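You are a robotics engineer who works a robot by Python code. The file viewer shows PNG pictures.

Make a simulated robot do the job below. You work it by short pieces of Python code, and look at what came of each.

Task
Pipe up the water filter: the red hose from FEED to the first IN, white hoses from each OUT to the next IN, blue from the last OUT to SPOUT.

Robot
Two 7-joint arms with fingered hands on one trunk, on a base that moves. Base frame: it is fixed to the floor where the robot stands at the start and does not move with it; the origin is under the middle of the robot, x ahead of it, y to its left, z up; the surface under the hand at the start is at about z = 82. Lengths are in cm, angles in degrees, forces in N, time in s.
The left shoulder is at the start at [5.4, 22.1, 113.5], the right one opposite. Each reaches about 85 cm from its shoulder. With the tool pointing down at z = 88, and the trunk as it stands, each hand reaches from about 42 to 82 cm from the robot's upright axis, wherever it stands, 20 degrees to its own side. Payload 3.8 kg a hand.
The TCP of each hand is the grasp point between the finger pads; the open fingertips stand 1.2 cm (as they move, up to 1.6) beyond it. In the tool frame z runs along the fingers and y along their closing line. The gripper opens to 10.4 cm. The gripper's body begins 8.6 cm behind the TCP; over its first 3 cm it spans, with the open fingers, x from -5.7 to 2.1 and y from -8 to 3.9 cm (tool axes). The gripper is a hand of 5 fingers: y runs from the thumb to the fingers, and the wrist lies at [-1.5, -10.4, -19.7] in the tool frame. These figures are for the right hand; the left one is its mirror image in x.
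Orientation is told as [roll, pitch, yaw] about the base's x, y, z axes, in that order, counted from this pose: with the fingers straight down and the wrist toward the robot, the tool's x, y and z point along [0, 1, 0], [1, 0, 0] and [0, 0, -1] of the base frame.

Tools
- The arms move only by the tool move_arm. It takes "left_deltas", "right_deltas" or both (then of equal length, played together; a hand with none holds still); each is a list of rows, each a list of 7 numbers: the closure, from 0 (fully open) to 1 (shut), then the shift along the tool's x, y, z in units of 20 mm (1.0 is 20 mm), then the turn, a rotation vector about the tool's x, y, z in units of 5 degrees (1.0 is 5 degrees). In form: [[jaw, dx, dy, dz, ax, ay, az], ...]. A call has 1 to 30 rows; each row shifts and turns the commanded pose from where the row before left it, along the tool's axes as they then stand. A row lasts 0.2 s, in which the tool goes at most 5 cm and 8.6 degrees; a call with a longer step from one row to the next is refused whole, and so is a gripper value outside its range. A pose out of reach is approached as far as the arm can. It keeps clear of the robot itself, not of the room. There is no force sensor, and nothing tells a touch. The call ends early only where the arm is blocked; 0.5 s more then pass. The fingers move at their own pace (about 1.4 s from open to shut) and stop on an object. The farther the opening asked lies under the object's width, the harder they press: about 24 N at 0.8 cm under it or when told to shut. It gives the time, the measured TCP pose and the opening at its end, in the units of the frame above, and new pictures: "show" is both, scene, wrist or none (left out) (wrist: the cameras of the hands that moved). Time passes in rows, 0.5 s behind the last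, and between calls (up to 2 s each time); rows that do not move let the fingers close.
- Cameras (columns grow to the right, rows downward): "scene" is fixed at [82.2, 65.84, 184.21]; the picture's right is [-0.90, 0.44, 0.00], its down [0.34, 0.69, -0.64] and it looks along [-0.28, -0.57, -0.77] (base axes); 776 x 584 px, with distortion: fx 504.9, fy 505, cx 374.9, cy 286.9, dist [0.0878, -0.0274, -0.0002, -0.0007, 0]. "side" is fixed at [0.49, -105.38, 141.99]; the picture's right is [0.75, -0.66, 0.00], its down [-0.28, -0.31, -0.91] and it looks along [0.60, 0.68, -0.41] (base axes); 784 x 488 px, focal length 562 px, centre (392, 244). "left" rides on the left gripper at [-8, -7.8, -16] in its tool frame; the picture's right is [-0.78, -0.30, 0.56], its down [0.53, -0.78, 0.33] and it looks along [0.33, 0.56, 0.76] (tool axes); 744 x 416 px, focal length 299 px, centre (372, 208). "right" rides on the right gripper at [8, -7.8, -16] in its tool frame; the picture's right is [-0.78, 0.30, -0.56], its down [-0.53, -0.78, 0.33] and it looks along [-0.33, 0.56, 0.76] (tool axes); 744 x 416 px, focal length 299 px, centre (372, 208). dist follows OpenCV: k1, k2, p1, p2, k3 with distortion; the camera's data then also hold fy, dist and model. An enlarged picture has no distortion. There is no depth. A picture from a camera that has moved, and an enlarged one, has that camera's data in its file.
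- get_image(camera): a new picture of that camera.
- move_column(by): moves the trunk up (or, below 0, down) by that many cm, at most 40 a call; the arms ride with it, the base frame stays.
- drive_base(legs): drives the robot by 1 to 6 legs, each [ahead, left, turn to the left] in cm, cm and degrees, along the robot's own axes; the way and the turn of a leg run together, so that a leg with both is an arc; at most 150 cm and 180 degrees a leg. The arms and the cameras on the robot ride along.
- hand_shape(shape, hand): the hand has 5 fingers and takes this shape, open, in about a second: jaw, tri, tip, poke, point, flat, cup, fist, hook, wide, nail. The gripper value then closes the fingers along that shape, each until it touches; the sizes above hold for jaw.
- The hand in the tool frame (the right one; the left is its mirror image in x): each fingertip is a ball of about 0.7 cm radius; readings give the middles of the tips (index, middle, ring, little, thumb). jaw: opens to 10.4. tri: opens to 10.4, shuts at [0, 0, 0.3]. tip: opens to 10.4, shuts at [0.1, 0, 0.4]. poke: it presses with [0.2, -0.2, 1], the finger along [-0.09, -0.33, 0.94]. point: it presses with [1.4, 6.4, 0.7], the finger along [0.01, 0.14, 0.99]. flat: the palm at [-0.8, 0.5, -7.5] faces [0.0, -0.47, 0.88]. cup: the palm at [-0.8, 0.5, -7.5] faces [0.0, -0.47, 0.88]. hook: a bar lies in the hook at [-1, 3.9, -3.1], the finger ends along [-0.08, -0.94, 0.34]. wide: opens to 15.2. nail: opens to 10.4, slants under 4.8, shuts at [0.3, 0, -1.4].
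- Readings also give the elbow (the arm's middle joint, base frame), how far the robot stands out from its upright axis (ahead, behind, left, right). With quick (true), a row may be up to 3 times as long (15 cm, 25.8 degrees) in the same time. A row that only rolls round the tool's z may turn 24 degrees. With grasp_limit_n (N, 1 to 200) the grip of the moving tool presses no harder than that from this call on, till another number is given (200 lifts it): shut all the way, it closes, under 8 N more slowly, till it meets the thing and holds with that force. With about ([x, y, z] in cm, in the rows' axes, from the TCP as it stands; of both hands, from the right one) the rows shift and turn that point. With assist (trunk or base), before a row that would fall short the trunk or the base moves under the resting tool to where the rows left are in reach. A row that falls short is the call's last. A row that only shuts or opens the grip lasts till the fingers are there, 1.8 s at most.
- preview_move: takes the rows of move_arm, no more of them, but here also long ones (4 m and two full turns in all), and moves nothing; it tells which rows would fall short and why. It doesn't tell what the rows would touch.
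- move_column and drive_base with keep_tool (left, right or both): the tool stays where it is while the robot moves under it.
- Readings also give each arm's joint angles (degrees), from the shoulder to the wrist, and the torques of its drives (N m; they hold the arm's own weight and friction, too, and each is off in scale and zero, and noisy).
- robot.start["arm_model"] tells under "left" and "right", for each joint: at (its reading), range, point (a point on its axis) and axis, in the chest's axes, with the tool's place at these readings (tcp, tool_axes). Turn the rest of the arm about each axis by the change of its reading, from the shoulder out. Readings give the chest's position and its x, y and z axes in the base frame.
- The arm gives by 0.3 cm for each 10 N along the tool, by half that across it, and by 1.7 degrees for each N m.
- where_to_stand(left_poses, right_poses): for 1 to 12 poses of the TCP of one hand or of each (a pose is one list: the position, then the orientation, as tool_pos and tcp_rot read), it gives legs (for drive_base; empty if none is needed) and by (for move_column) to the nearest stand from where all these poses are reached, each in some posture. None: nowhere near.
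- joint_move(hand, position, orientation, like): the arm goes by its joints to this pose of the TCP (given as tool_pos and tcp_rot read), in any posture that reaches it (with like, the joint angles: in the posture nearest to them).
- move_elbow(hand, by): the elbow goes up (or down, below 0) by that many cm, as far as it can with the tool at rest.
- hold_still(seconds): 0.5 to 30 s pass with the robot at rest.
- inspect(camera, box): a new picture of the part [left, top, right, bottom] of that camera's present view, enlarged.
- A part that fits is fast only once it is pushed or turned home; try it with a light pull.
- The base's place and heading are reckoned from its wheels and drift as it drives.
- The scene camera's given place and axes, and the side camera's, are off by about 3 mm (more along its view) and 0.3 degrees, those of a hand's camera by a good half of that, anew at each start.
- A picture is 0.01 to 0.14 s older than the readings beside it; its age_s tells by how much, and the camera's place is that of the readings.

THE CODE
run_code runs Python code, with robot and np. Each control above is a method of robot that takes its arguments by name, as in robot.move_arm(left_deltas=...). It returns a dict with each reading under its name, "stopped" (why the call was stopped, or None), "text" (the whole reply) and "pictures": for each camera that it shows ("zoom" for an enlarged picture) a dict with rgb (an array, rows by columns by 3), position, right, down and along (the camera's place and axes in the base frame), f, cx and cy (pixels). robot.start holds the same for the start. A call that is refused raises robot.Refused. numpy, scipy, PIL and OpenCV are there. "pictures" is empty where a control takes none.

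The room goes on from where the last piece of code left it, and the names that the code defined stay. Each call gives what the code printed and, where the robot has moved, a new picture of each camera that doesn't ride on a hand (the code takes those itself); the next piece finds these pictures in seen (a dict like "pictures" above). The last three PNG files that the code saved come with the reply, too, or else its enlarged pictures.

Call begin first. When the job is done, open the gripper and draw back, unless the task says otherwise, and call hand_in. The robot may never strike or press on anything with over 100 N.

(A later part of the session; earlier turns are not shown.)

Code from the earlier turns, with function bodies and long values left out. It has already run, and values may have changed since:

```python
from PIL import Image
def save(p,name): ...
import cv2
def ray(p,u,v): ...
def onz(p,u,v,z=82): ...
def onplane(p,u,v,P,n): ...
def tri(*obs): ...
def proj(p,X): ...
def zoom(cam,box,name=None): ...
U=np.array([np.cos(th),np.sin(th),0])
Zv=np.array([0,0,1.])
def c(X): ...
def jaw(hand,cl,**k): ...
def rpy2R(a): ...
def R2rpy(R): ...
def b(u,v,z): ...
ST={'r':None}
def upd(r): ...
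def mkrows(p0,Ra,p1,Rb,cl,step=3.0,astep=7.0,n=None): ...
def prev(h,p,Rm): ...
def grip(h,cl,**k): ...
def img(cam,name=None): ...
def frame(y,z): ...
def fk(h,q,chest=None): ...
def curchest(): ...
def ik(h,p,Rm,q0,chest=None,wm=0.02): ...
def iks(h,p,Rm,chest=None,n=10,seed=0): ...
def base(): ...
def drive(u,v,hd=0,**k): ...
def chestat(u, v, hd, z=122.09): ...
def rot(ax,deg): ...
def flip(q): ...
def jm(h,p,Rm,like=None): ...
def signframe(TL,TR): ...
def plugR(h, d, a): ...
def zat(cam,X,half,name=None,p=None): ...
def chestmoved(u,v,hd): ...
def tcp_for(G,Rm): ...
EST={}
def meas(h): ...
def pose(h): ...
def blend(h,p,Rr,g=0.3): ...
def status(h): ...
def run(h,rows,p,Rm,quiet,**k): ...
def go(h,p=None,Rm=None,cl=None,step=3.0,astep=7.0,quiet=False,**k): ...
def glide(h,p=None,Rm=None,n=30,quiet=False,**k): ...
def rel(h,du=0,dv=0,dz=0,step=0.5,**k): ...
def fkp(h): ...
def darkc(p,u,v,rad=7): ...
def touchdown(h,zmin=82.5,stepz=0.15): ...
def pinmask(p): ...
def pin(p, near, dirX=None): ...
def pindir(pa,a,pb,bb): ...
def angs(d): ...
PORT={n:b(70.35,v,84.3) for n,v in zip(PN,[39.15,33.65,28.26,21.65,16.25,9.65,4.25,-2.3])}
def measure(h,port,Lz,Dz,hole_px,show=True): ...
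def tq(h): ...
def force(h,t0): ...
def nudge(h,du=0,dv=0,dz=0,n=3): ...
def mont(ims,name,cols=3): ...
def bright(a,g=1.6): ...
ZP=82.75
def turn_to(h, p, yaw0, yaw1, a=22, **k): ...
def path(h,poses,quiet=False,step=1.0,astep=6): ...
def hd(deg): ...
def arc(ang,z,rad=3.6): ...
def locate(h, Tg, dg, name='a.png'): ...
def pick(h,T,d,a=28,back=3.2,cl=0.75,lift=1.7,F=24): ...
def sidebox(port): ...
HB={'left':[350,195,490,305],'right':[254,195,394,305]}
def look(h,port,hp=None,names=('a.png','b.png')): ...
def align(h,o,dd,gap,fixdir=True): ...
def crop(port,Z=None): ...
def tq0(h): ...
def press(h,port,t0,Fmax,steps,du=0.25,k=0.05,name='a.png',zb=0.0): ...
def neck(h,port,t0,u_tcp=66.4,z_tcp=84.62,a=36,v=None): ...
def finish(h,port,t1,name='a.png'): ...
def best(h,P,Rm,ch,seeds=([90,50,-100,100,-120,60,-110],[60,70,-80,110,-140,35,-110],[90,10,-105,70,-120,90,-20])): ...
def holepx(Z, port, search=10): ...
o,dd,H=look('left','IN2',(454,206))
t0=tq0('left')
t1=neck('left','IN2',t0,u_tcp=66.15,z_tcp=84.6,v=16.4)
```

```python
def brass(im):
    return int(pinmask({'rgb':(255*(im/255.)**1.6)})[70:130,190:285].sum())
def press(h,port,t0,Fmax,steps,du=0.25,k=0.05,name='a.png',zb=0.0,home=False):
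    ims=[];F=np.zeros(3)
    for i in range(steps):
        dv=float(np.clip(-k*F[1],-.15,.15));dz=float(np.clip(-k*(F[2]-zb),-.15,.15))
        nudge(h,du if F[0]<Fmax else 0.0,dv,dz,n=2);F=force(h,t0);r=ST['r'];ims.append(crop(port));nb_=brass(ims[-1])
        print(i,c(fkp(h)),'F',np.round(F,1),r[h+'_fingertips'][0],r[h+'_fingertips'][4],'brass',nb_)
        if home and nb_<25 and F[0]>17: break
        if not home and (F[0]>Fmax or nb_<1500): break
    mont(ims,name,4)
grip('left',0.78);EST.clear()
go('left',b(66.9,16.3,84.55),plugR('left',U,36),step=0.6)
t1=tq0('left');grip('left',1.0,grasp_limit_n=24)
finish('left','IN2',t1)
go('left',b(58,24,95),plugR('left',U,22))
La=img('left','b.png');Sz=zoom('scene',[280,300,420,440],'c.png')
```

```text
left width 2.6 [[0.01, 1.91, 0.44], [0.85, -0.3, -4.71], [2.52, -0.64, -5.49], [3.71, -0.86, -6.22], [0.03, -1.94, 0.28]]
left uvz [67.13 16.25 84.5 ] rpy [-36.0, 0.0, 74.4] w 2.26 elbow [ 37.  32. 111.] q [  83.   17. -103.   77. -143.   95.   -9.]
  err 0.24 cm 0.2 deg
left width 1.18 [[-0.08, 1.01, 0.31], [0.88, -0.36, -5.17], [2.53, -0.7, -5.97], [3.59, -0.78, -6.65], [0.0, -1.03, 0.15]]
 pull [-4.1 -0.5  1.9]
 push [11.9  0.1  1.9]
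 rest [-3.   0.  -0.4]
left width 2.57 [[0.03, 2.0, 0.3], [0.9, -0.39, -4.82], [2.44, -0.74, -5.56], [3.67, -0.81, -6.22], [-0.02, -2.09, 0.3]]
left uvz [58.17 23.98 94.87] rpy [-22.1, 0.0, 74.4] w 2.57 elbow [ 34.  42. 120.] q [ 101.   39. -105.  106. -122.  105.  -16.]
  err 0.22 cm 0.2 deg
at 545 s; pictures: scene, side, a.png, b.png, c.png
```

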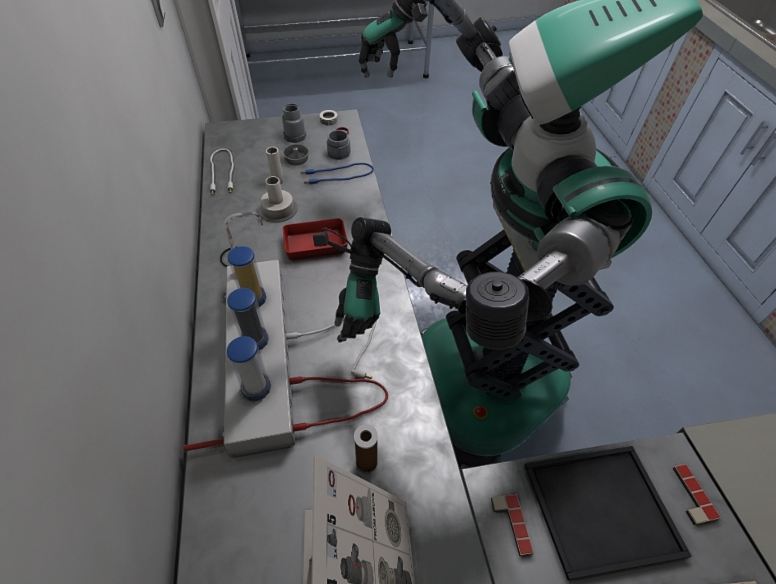

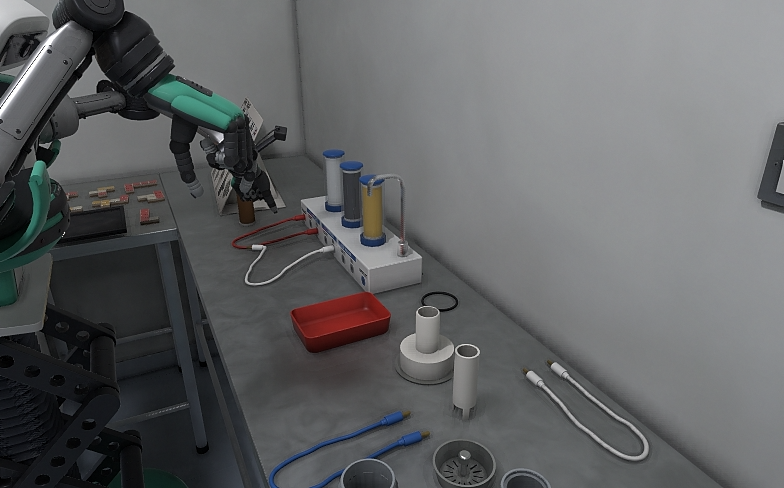

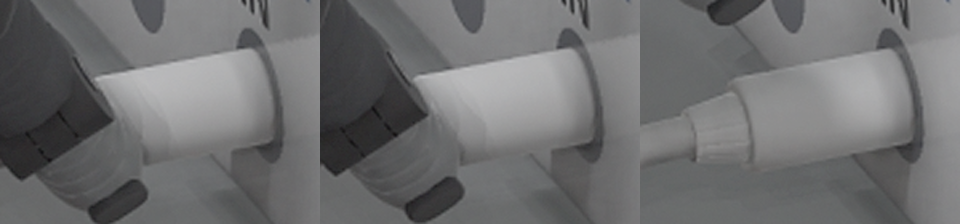

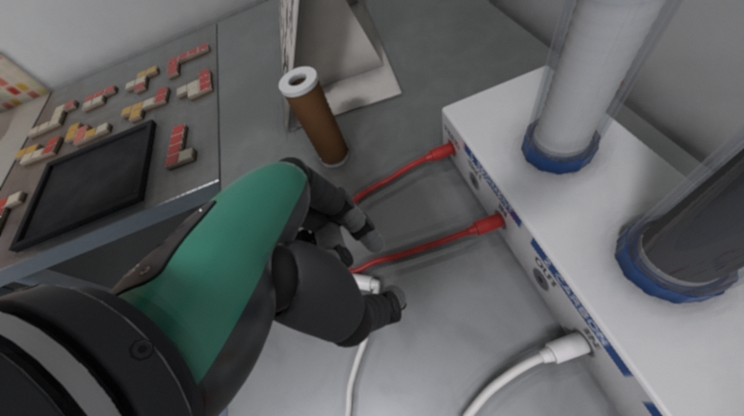

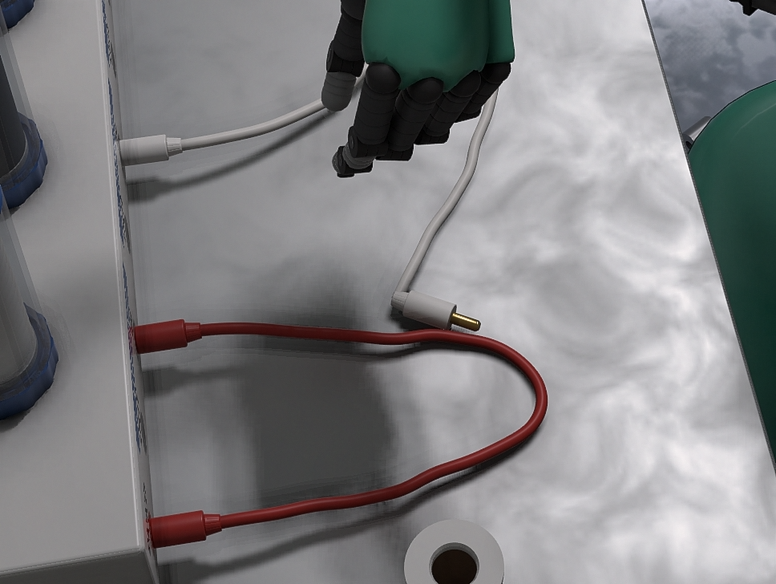

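```python
go('left',b(52,20,104),plugR('left',hd(-30),12),cl=0.95,grasp_limit_n=8)
Dz=zoom('side',[215,205,365,305],'a.png')
def grid(Z,name,us,vs,z=82.4):
    im=bright(Z['rgb'],1.3).copy()
    for u in us:
        for v in vs:
            x=proj(Z,b(u,v,z));x=(int(round(x[0])),int(round(x[1])));cv2.circle(im,x,2,(0,255,0),-1)
            if u%10==0 and v%10==0: cv2.putText(im,'%d,%d'%(u,v),(x[0]+3,x[1]-3),cv2.FONT_HERSHEY_SIMPLEX,0.4,(255,255,0),1)
    Image.fromarray(im).save(name)
grid(Dz,'a.png',range(40,71,5),range(-5,41,5))
La=img('left');grid(La,'b.png',range(40,71,5),range(-5,41,5))
```

```text
left uvz [ 51.79  19.89 104.05] rpy [-12.0, 0.0, 44.6] w 0.74 elbow [ 31.  45. 126.] q [ 116.   45. -102.  124. -111.  104.  -42.]
  err 0.25 cm 0.0 deg
at 546 s; pictures: scene, side, a.png, b.png
```

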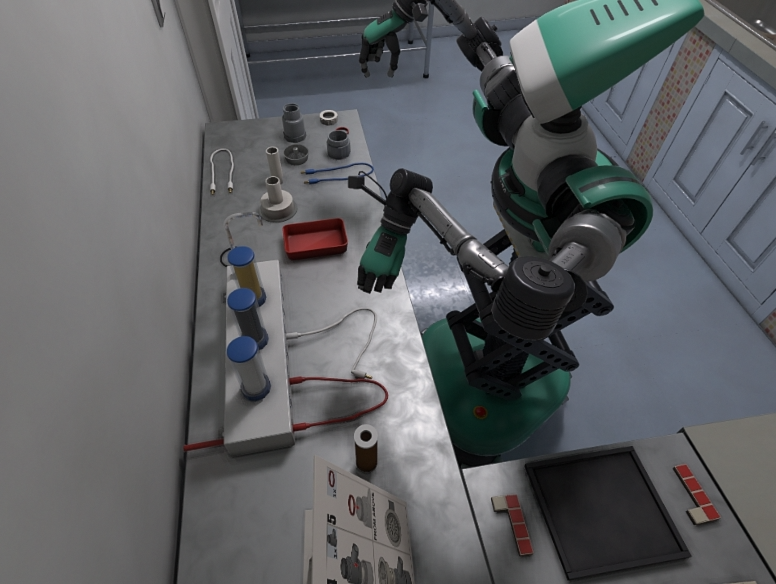

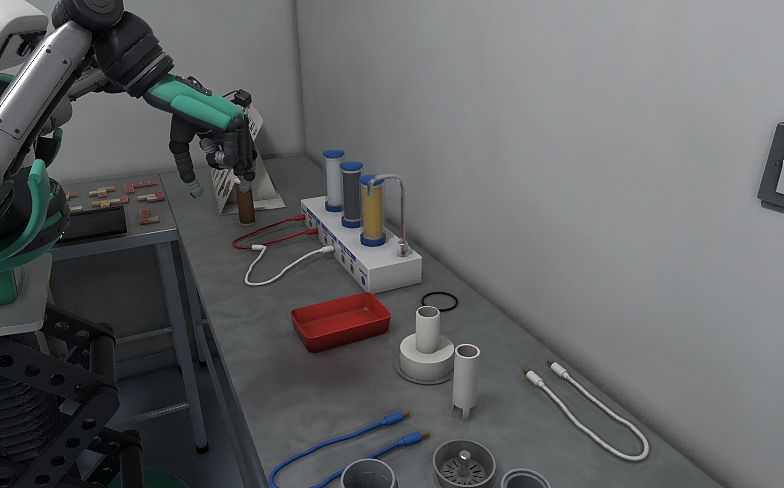

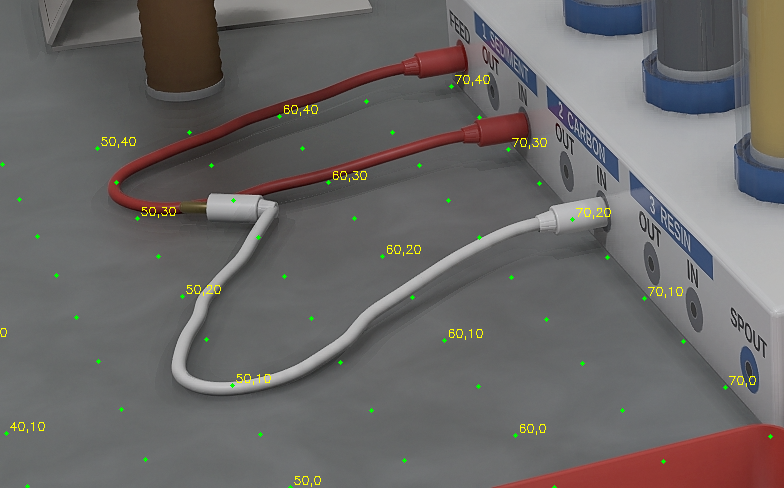

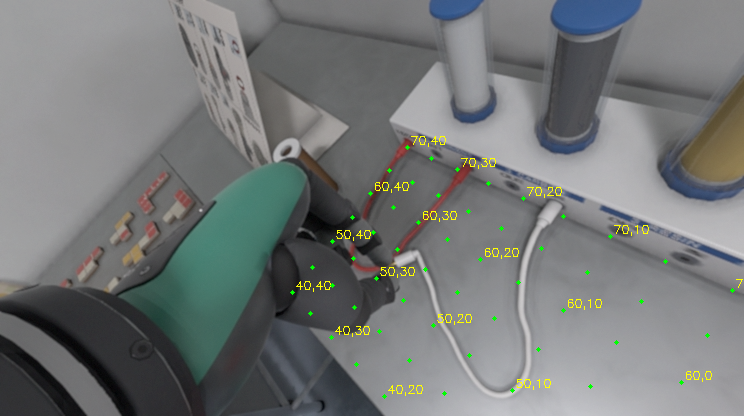

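```python
Rm=plugR('left',hd(-80),12)
go('left',b(51.3,13.5,88),Rm)
go('left',b(51.3,13.5,83.9),Rm,step=1,quiet=True)
h_=touchdown('left')
p,_=pose('left');zc=h_[-1][1]
rel('left',0,0,0.42,quiet=True)
p,_=pose('left')
glide('left',p+b(0.5,-11,0),n=20)
rel('left',0,1,6,step=1.5,quiet=True)
Dz=zoom('side',[215,205,365,305]);grid(Dz,'a.png',range(40,71,5),range(-5,41,5))
Sz=zoom('scene',[280,260,440,420],'b.png')
```

```text
left uvz [51.42 13.55 87.98] rpy [-11.9, -0.1, -5.3] w 0.48 elbow [ 31.  46. 119.] q [ 102.   49. -118.  126. -143.   63.  -70.]
  err 0.13 cm 0.2 deg
  cmd 83.75 meas 83.77 fk 83.80 tq 18.3
  cmd 83.60 meas 83.55 fk 83.71 tq 19.5
  cmd 83.45 meas 83.47 fk 83.52 tq 18.5
  cmd 83.30 meas 83.30 fk 83.39 tq 18.7
  cmd 83.15 meas 83.29 fk 83.28 tq 16.9
  cmd 83.00 meas 83.28 fk 83.22 tq 17.7
  cmd 82.85 meas 83.27 fk 83.37 tq 13.9
left uvz [52.1   2.72 83.47] rpy [-11.9, -0.4, -4.8] w 0.49 elbow [ 37.  36. 116.] q [  93.   26. -114.  111. -145.   69.  -61.]
  err 0.41 cm 0.7 deg
at 561 s; pictures: scene, side, a.png, b.png
```

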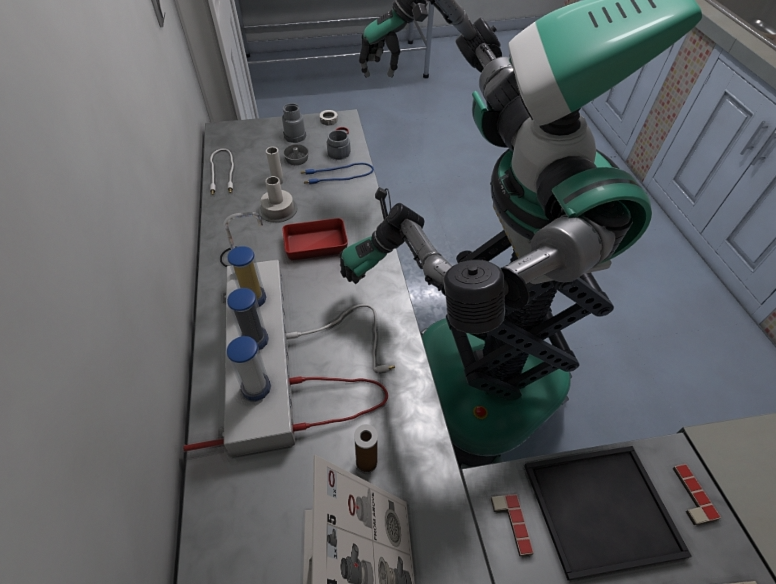

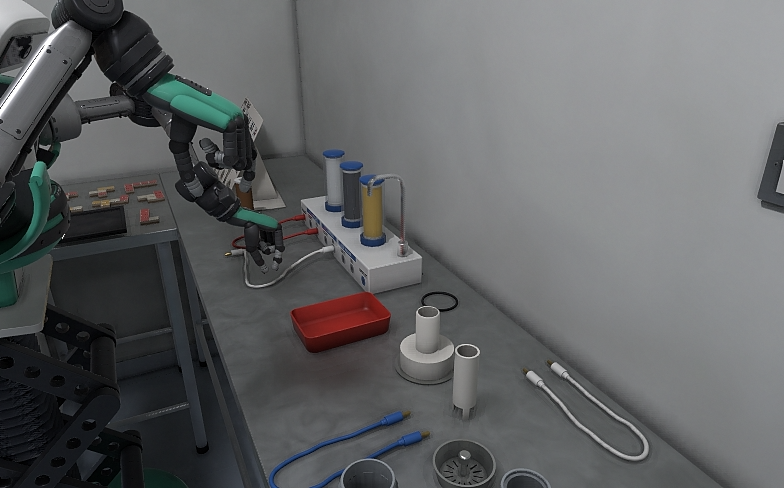

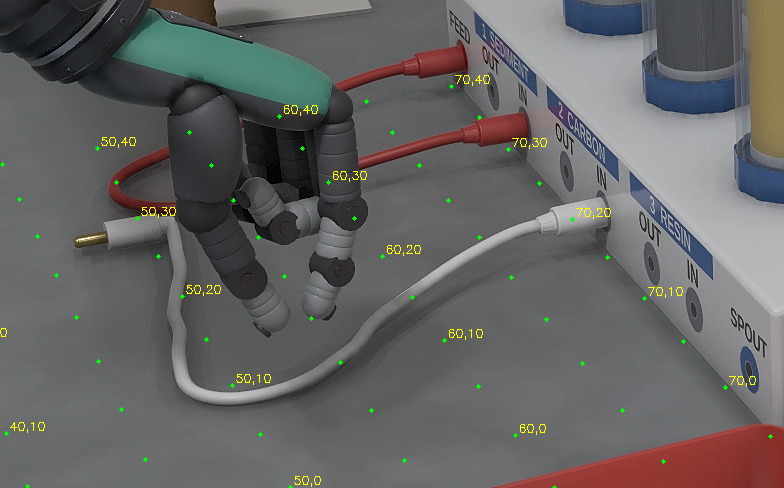

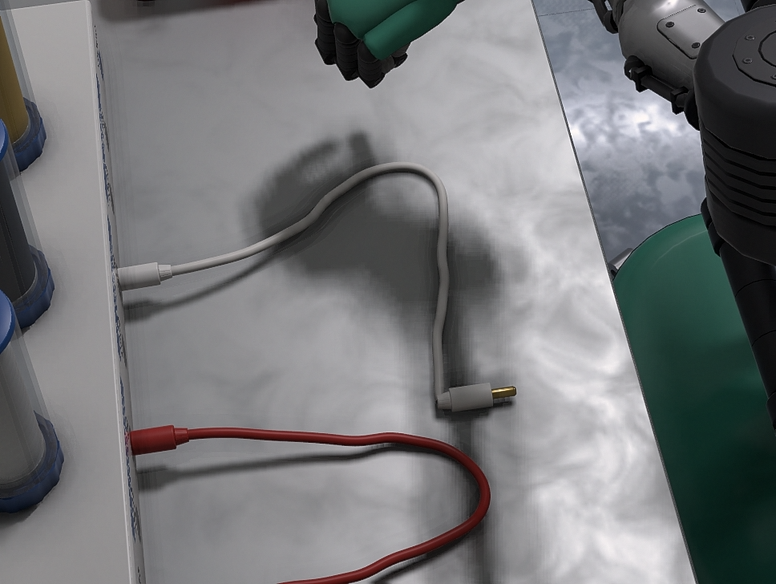

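```python
T=onz(Sz,516,391,ZP);E=onz(Sz,438,402,ZP);d=(T-E)/np.linalg.norm(T-E);print(c(T),angs(d))
for y in [0,-60,-100,-115,-130,-140]:
    for a in [5,15]:
        print(y,a,best('left',b(55,22,83.5),plugR('left',hd(y),a),curchest()))
for y in [30,45,60]: print(y,best('left',b(55,22,83.3),plugR('left',hd(y),22),curchest()))
print(best('left',b(48.7,27,83.3),plugR('left',hd(0),15),curchest()))
```

```text
[45.93 27.26 82.75] [178.3   0. ]
0 5 ([100, 26, -121, 93, -106, 94, -19], 21)
0 15 ([100, 28, -122, 100, -114, 93, -8], 22)
-60 5 ([86, 51, -105, 115, -145, 76, -70], 19)
-60 15 ([75, 59, -96, 119, -152, 69, -68], 12)
-100 5 ([70, 63, -87, 114, -138, 49, -122], 26)
-100 15 ([67, 66, -84, 112, -127, 39, -127], 32)
-115 5 ([78, 64, -95, 110, -122, 38, -145], 27)
-115 15 ([76, 65, -93, 106, -103, 33, -158], 14)
-130 5 ([109, 57, -132, 105, -91, 21, -172], 0)
-130 15 None
-140 5 None
-140 15 None
30 ([99, 18, -124, 86, -98, 98, 16], 17)
45 ([98, 15, -123, 76, -89, 100, 22], 15)
60 ([95, 12, -121, 65, -81, 103, 28], 12)
([100, 42, -124, 117, -122, 96, -4], 19)
at 561 s; pictures: none, as the robot has not moved
```

```python
Rm=plugR('left',-d,12);G=T-d*2.9
go('left',b(52,20,92),plugR('left',hd(-40),12),cl=0.74,quiet=True)
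go('left',tcp_for(G,Rm)+Zv*3.5+U*1.5,Rm)
Z=zat('left',G,90);grid(Z,'a.png',range(44,56,1),range(22,34,1),ZP)
im=np.array(Image.open('a.png'));
for X in (T,G,T-d*4.95): cv2.circle(im,tuple(int(x) for x in proj(Z,X)),4,(255,0,255),-1)
Image.fromarray(im).save('a.png')
```

```text
left uvz [50.29 27.24 86.53] rpy [-12.0, 0.1, 73.2] w 2.85 elbow [ 32.  45. 116.] q [  94.   47. -110.  116. -123.  104.  -15.]
  err 0.09 cm 0.3 deg
at 564 s; pictures: scene, side, a.png
```

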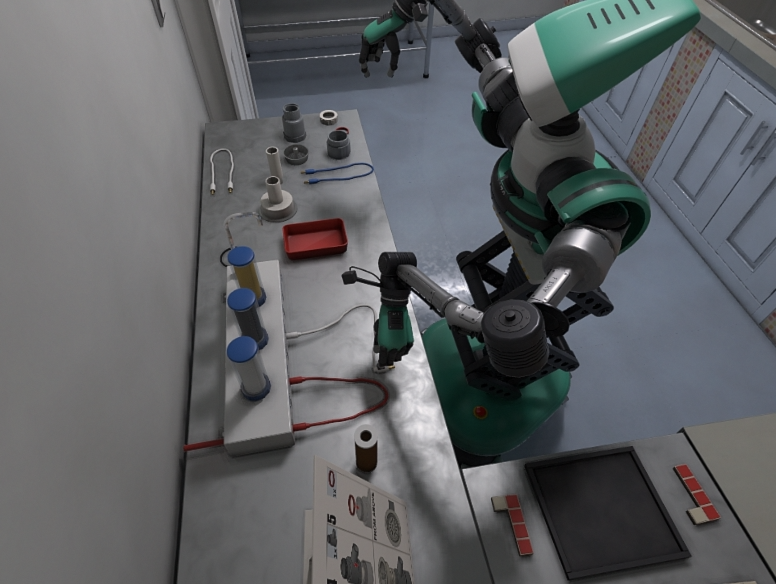

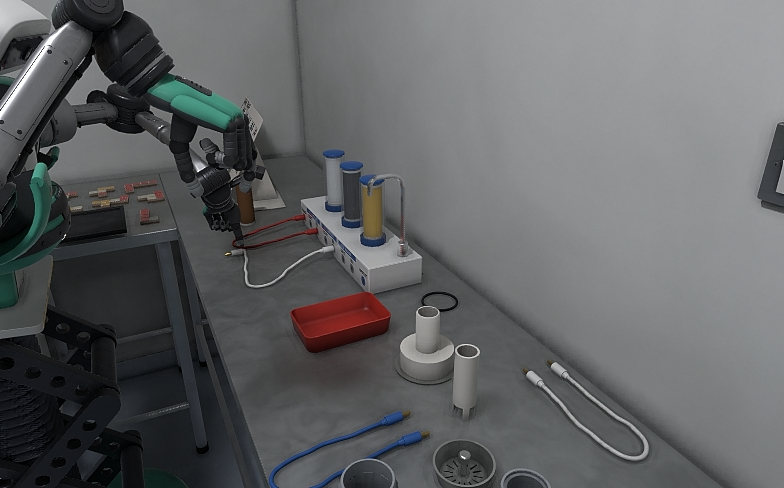

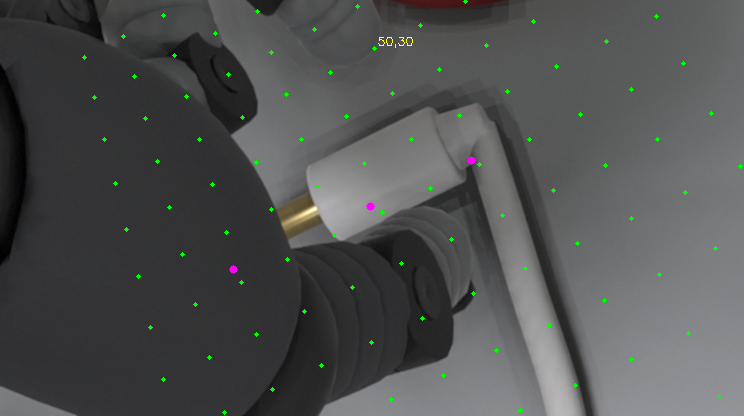

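```python
Bf=onz(Z,324,204,ZP);Br=onz(Z,452,145,ZP);dr=(Br-Bf)/np.linalg.norm(Br-Bf);G=(Bf+Br)/2;print(c(G),angs(dr),np.linalg.norm(Br-Bf))
pick('left',G,dr,a=12,back=0,lift=1.5,F=18)
Lz=zoom('left',[330,205,470,315],'a.png')
glide('left',b(53,23.5,84.8),plugR('left',hd(-60),12),n=14,quiet=True)
ok=glide('left',b(55,22,84.3),plugR('left',hd(-117),12),n=14)
Lz=zoom('left',[300,175,500,335],'b.png');Dz=zoom('side',[215,205,365,305],'c.png')
```

```text
[49.34 27.58 82.75] [-1.8  0. ] 2.6622291430056206
  cmd 83.72 meas 83.79 fk 83.94 tq 17.6
  cmd 83.57 meas 83.55 fk 83.80 tq 18.7
  cmd 83.42 meas 83.47 fk 83.68 tq 18.2
  cmd 83.27 meas 83.30 fk 83.47 tq 17.9
  cmd 83.12 meas 83.29 fk 83.42 tq 16.9
  cmd 82.97 meas 83.13 fk 83.26 tq 13.8
left width 1.12 [[0.01, 1.35, 0.42], [0.8, -0.47, -4.69], [2.45, -0.69, -5.49], [3.61, -0.73, -6.21], [-0.15, -1.51, 0.35]]
left width 1.0 [[-0.41, 1.13, 0.51], [0.87, -0.44, -5.14], [2.54, -0.69, -5.87], [3.56, -0.74, -6.53], [0.25, -1.2, 0.31]]
left uvz [49.17 27.45 84.45] rpy [-12.0, 0.0, 72.6] w 0.85 elbow [ 31.  45. 116.] q [  92.   48. -111.  117. -125.  102.  -14.]
  err 0.20 cm 0.1 deg
  tq [11.76, -0.47, 6.74, 0.78, -0.25, 0.88, 0.08] tips [-0.05, 1.12, 0.41] [-0.27, -1.29, 0.33] w 0.85
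left uvz [55.06 22.01 84.23] rpy [-12.1, 0.1, -42.0] w 1.0 elbow [ 26.  50. 119.] q [ 105.   61. -127.  107. -100.   23. -152.]
  err 0.09 cm 0.4 deg
at 579 s; pictures: scene, side, a.png, b.png, c.png
```

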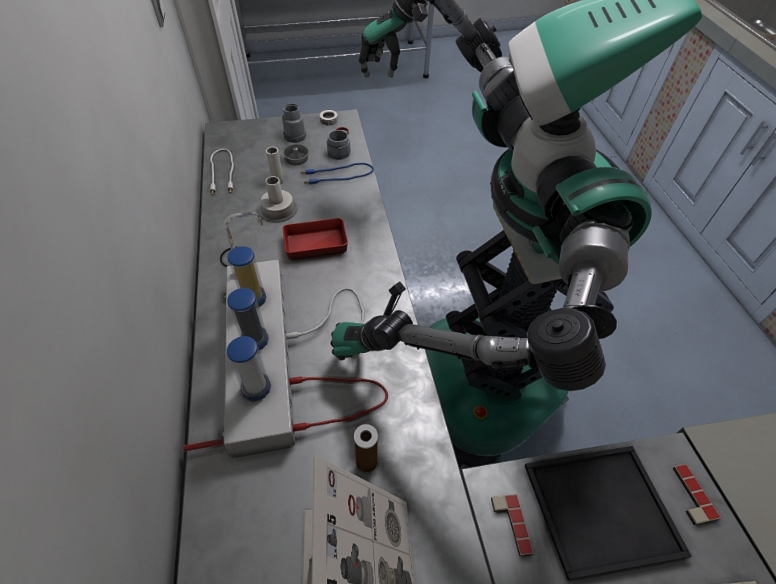

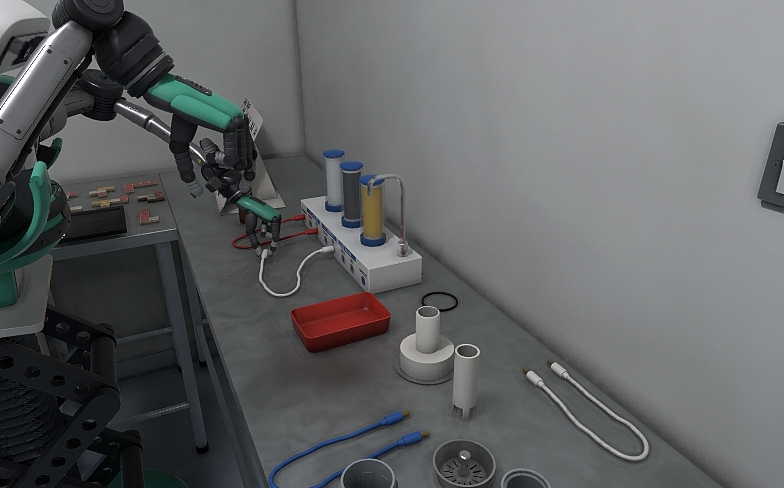

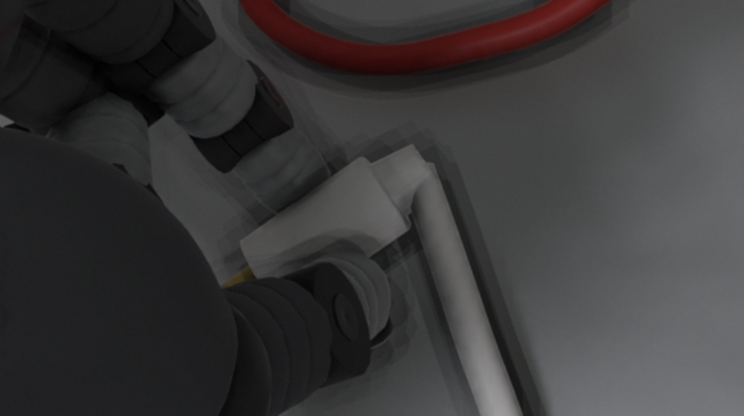

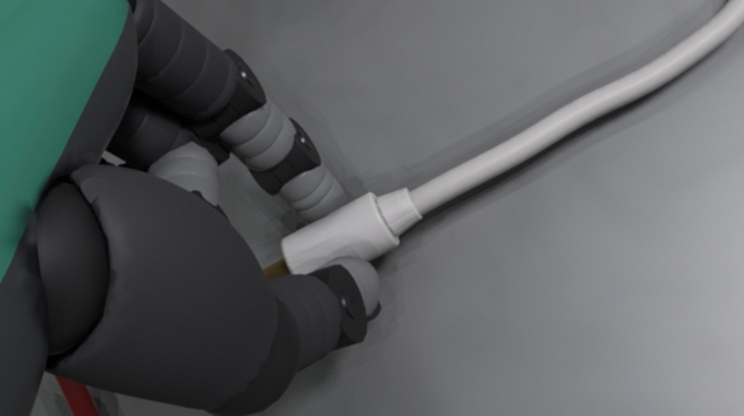

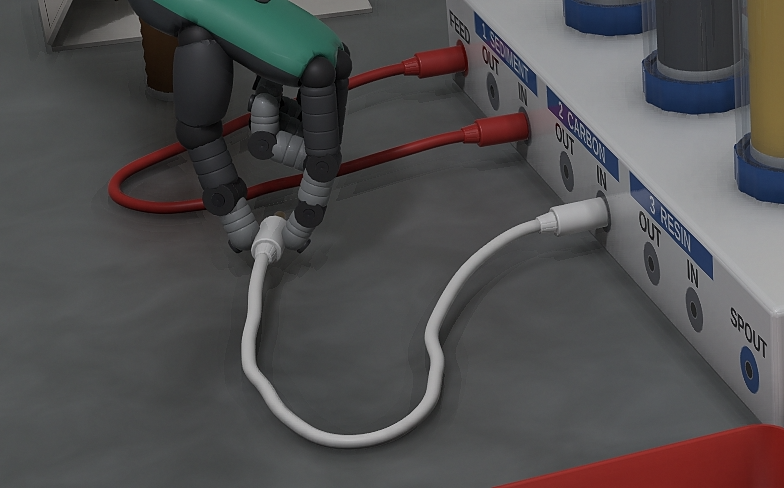

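```python
glide('left',b(56.5,22.8,83.35),plugR('left',hd(-121),12),n=8)
grip('left',0.74)
rel('left',0,0,6,step=1.5,quiet=True)
Dz=zoom('side',[215,205,365,305]);grid(Dz,'b.png',range(40,71,5),range(-5,41,5))
La=img('left','a.png')
```

```text
left uvz [56.29 22.93 83.4 ] rpy [-12.0, 0.1, -46.4] w 1.0 elbow [ 26.  50. 118.] q [ 101.   60. -122.  101.  -85.   24. -172.]
  err 0.25 cm 0.1 deg
left width 2.71 [[-0.1, 2.0, 0.35], [0.79, -0.41, -4.87], [2.48, -0.75, -5.55], [3.58, -0.79, -6.25], [-0.03, -2.22, 0.32]]
at 584 s; pictures: scene, side, b.png, a.png
```

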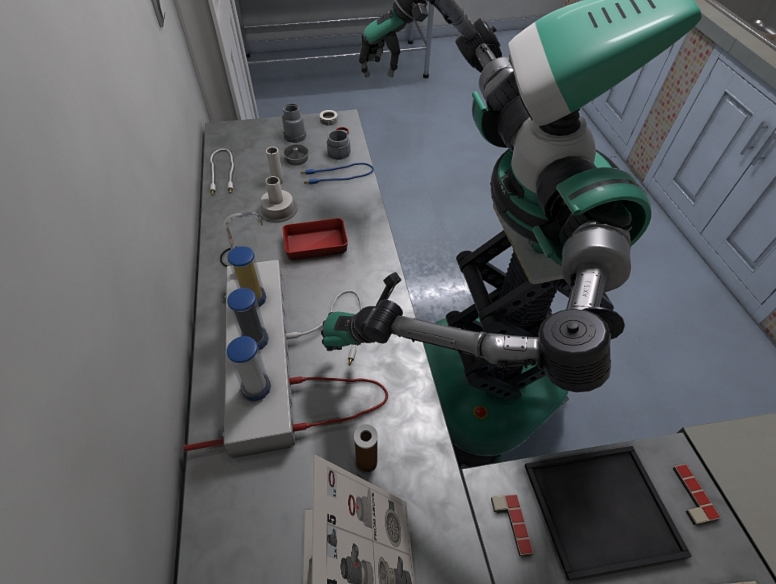

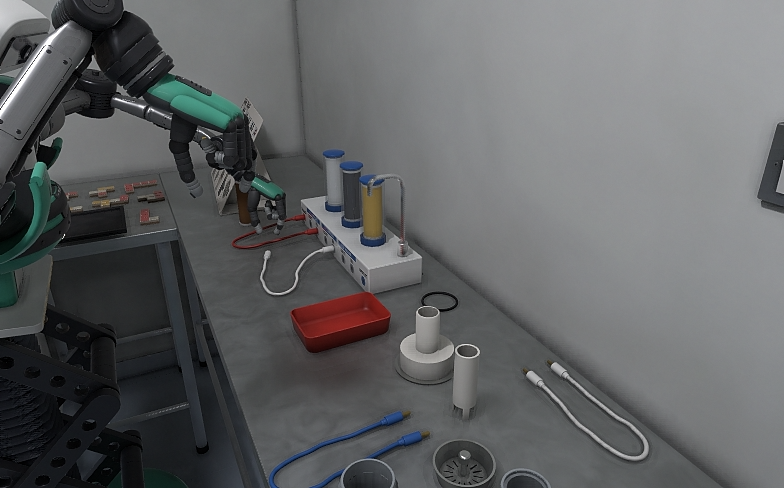

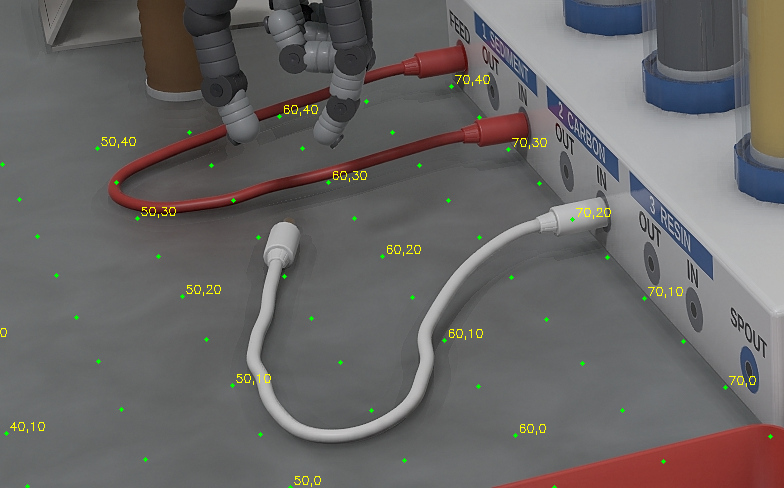

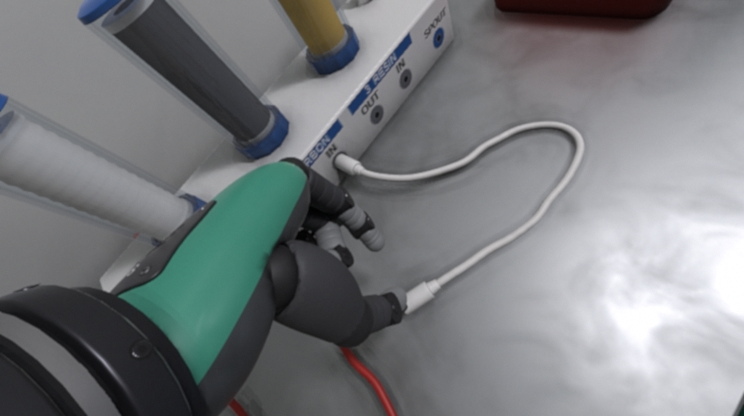

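```python
E=onz(La,438,285,ZP);B=onz(La,405,305,ZP);d=(B-E)/np.linalg.norm(B-E);T=E+d*4.95;print(c(T),angs(d))
A=22;Rm=plugR('left',d,A)
if turn_to('left',tcp_for(T-d*3.2,Rm)+Zv*4.5,-121,angs(d)[0],a=A):
    T,d,Z=locate('left',T,d)
```

```text
[56.63 25.61 82.75] [66.2  0. ]
left uvz [55.54 22.59 87.57] rpy [-22.0, -0.1, 140.8] w 2.68 elbow [ 38.  31. 117.] q [  98.   15. -117.   65.  -79.  109.   31.]
  err 0.25 cm 0.1 deg
tip [57.01 25.62 82.75] heading 68.6 pin len 1.56
at 591 s; pictures: scene, side, a.png
```

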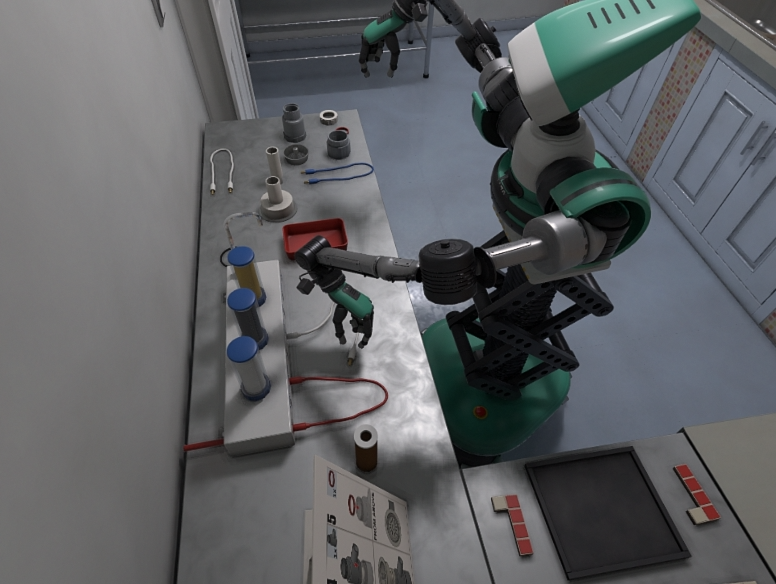

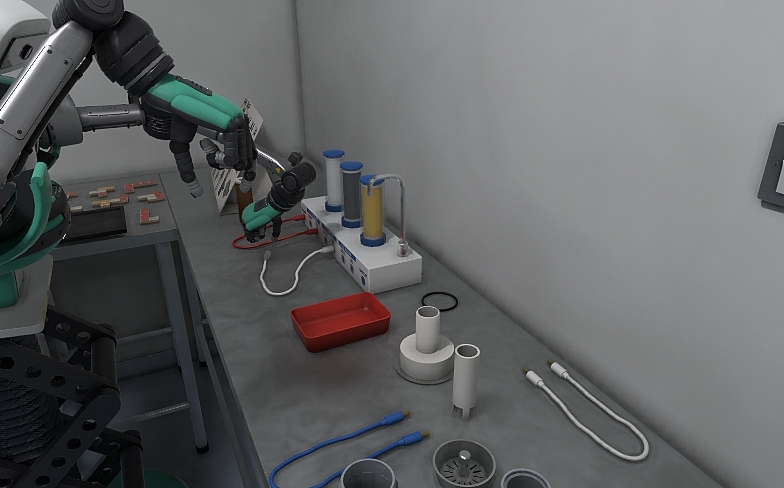

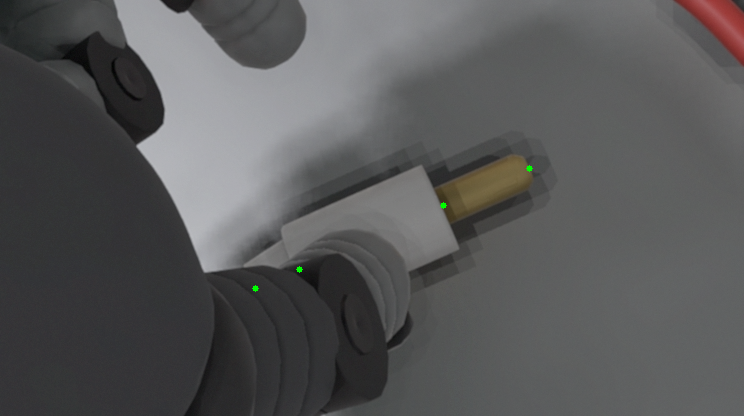

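```python
pick('left',T,d,A,lift=2.5)
Lz=zoom('left',[330,205,470,315],'c.png')
glide('left',b(57,29,86.5),plugR('left',hd(25),A),n=12,quiet=True)
glide('left',b(61,33.8,85.8),plugR('left',U,A),n=10,quiet=True)
glide('left',PORT['OUT1']-b(3.3,-0.2,-0.55)-U*2.3,n=8)
o,dd,H=look('left','OUT1')
```

```text
cmd 83.65 meas 83.73 fk 83.63 tq 21.7
  cmd 83.50 meas 83.57 fk 83.48 tq 21.8
  cmd 83.35 meas 83.36 fk 83.33 tq 21.4
  cmd 83.20 meas 83.17 fk 83.26 tq 20.0
  cmd 83.05 meas 83.15 fk 83.23 tq 18.5
left width 1.41 [[-0.1, 1.26, 0.39], [0.88, -0.44, -4.77], [2.48, -0.75, -5.55], [3.58, -0.79, -6.25], [-0.1, -1.75, 0.3]]
left width 0.87 [[-0.23, 0.88, 0.4], [0.9, -0.42, -5.09], [2.51, -0.69, -5.97], [3.59, -0.83, -6.66], [0.01, -1.3, 0.14]]
left uvz [55.69 22.64 85.7 ] rpy [-22.1, 0.1, 143.2] w 1.0 elbow [ 39.  30. 116.] q [  95.   13. -117.   60.  -79.  108.   31.]
  err 0.12 cm 0.1 deg
  tq [16.97, -0.89, 5.33, -1.88, 0.13, 1.06, 0.06] tips [-0.12, 0.93, 0.39] [-0.09, -1.32, 0.34] w 1.0
left uvz [64.85 33.77 84.81] rpy [-22.1, 0.3, 74.4] w 1.11 elbow [ 34.  42. 118.] q [ 102.   39. -124.   88. -124.   80.  -22.]
  err 0.13 cm 0.3 deg
tip [68.07 33.07 84.47] [0.0, 0.0] hole [70.35 33.39 84.42] [0.01, 0.01] hole-tip [ 2.28  0.32 -0.05] yaw,pitch [-2.4  1.1] px [416. 225.] [321. 239.]
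at 606 s; pictures: scene, side, c.png, a.png, b.png
```

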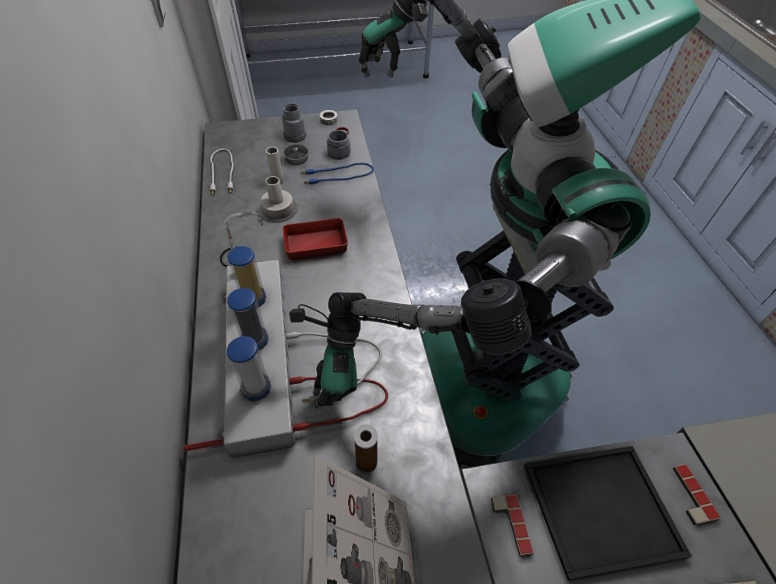

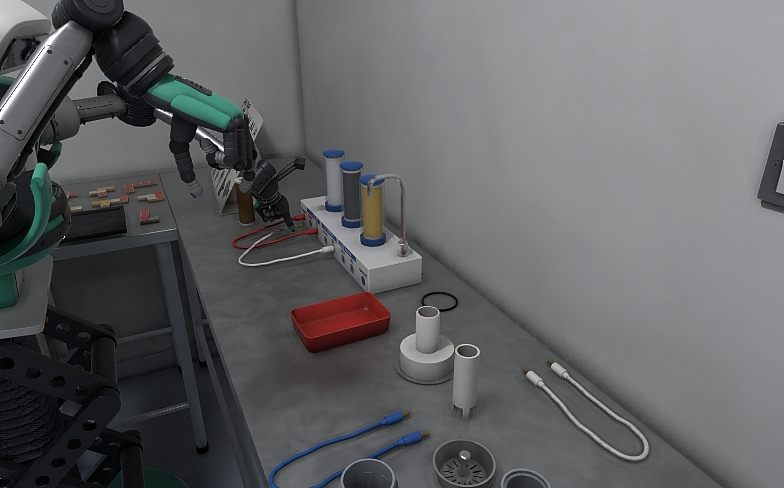

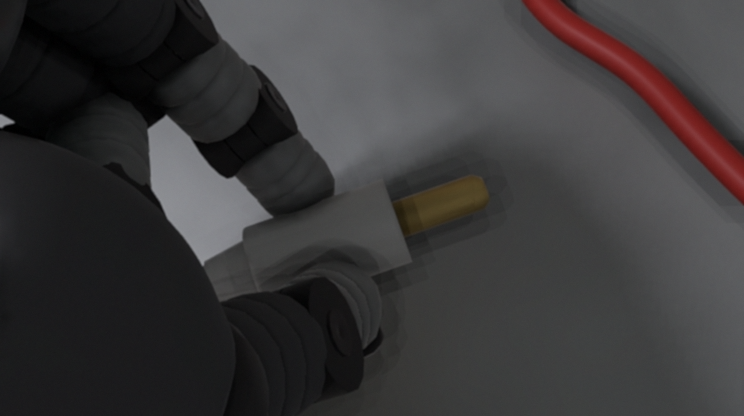

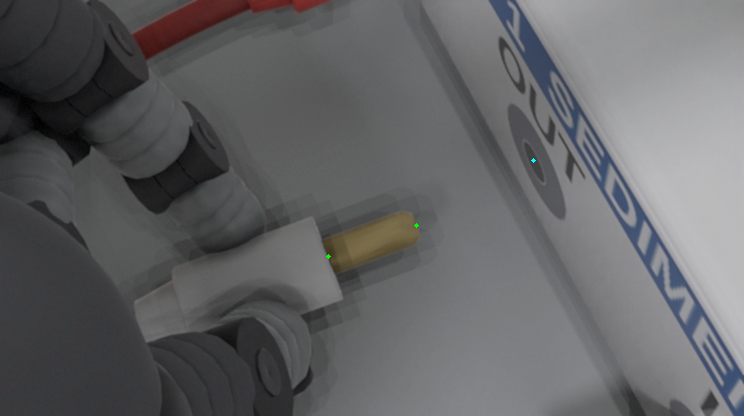

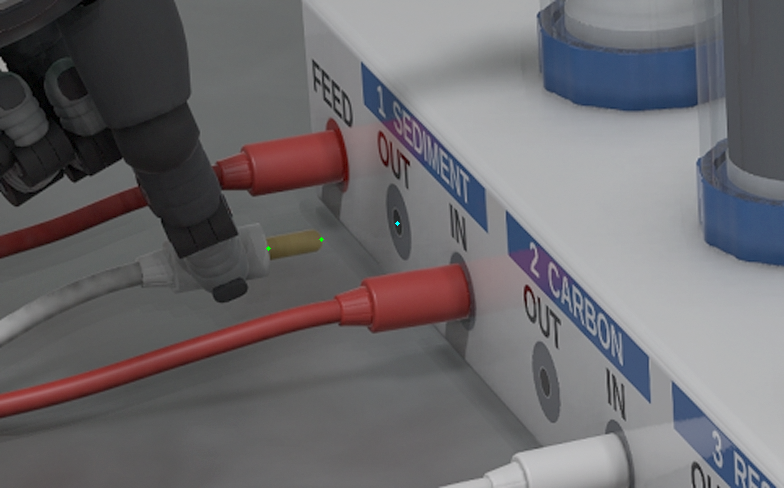

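```python
PORT['OUT1']=H.copy()
align('left',o,dd,0.6)
o,dd,H=look('left','OUT1')
```

```text
tip [69.78 33.57 84.24] [0.05, 0.05] hole [70.38 33.46 84.4 ] [0.01, 0.01] hole-tip [ 0.6  -0.11  0.16] yaw,pitch [0.7 0.4] px [415. 222.] [377. 230.]
at 607 s; pictures: scene, side, a.png, b.png
```

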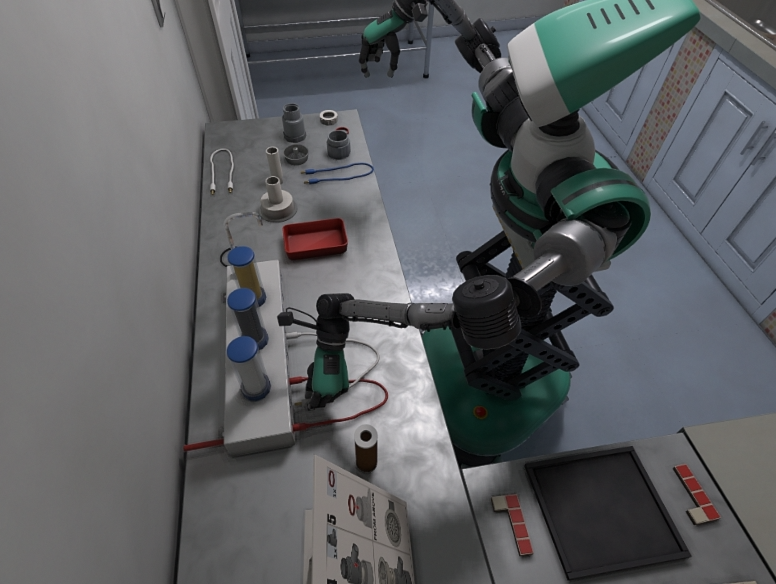

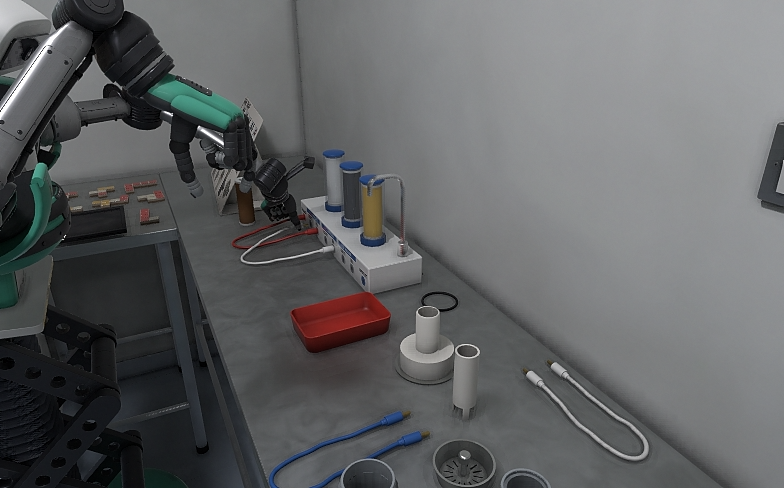

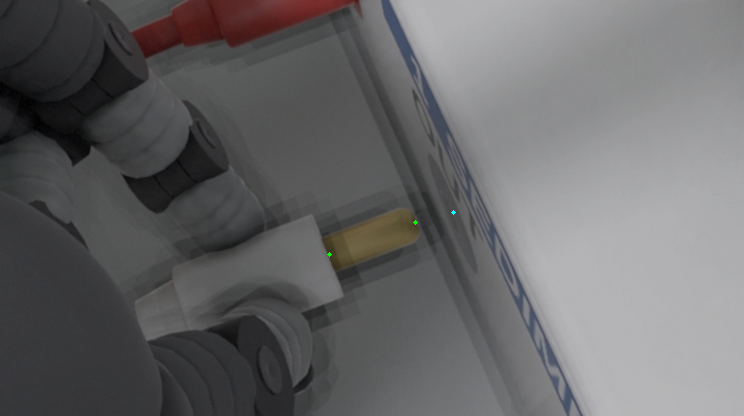

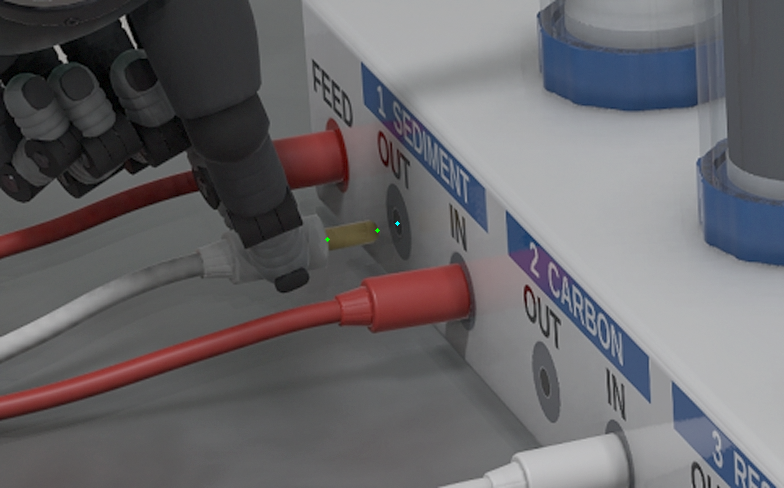

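```python
align('left',o,dd,0.25,fixdir=False)
t0=tq0('left');print(c(fkp('left')))
press('left','OUT1',t0,7.5,7)
Image.fromarray(bright(zoom('left',HB['left'])['rgb'],1.4)).save('b.png')
```

```text
[66.85 33.76 85.02]
0 [67.06 33.82 84.96] F [-0.2 -0.8  0.8] [-0.14, 0.99, 0.4] [-0.29, -1.33, 0.26] brass 2110
1 [67.22 33.96 85.12] F [ 0.8  0.2 -0.2] [-0.14, 0.99, 0.4] [-0.21, -1.39, 0.28] brass 2331
2 [67.47 33.87 85.11] F [1.5 0.5 0.2] [-0.14, 0.99, 0.4] [-0.14, -1.38, 0.36] brass 2227
3 [67.75 33.85 84.96] F [ 1.6  0.1 -0.2] [-0.19, 0.89, 0.54] [-0.05, -1.28, 0.35] brass 1588
4 [67.81 33.83 85.06] F [1.8 0.7 0.6] [-0.14, 0.87, 0.45] [-0.05, -1.28, 0.35] brass 1515
5 [68.05 33.78 85.05] F [ 3.3  1.  -0.9] [-0.14, 0.87, 0.45] [-0.05, -1.28, 0.35] brass 1173
at 613 s; pictures: scene, side, a.png, b.png
```

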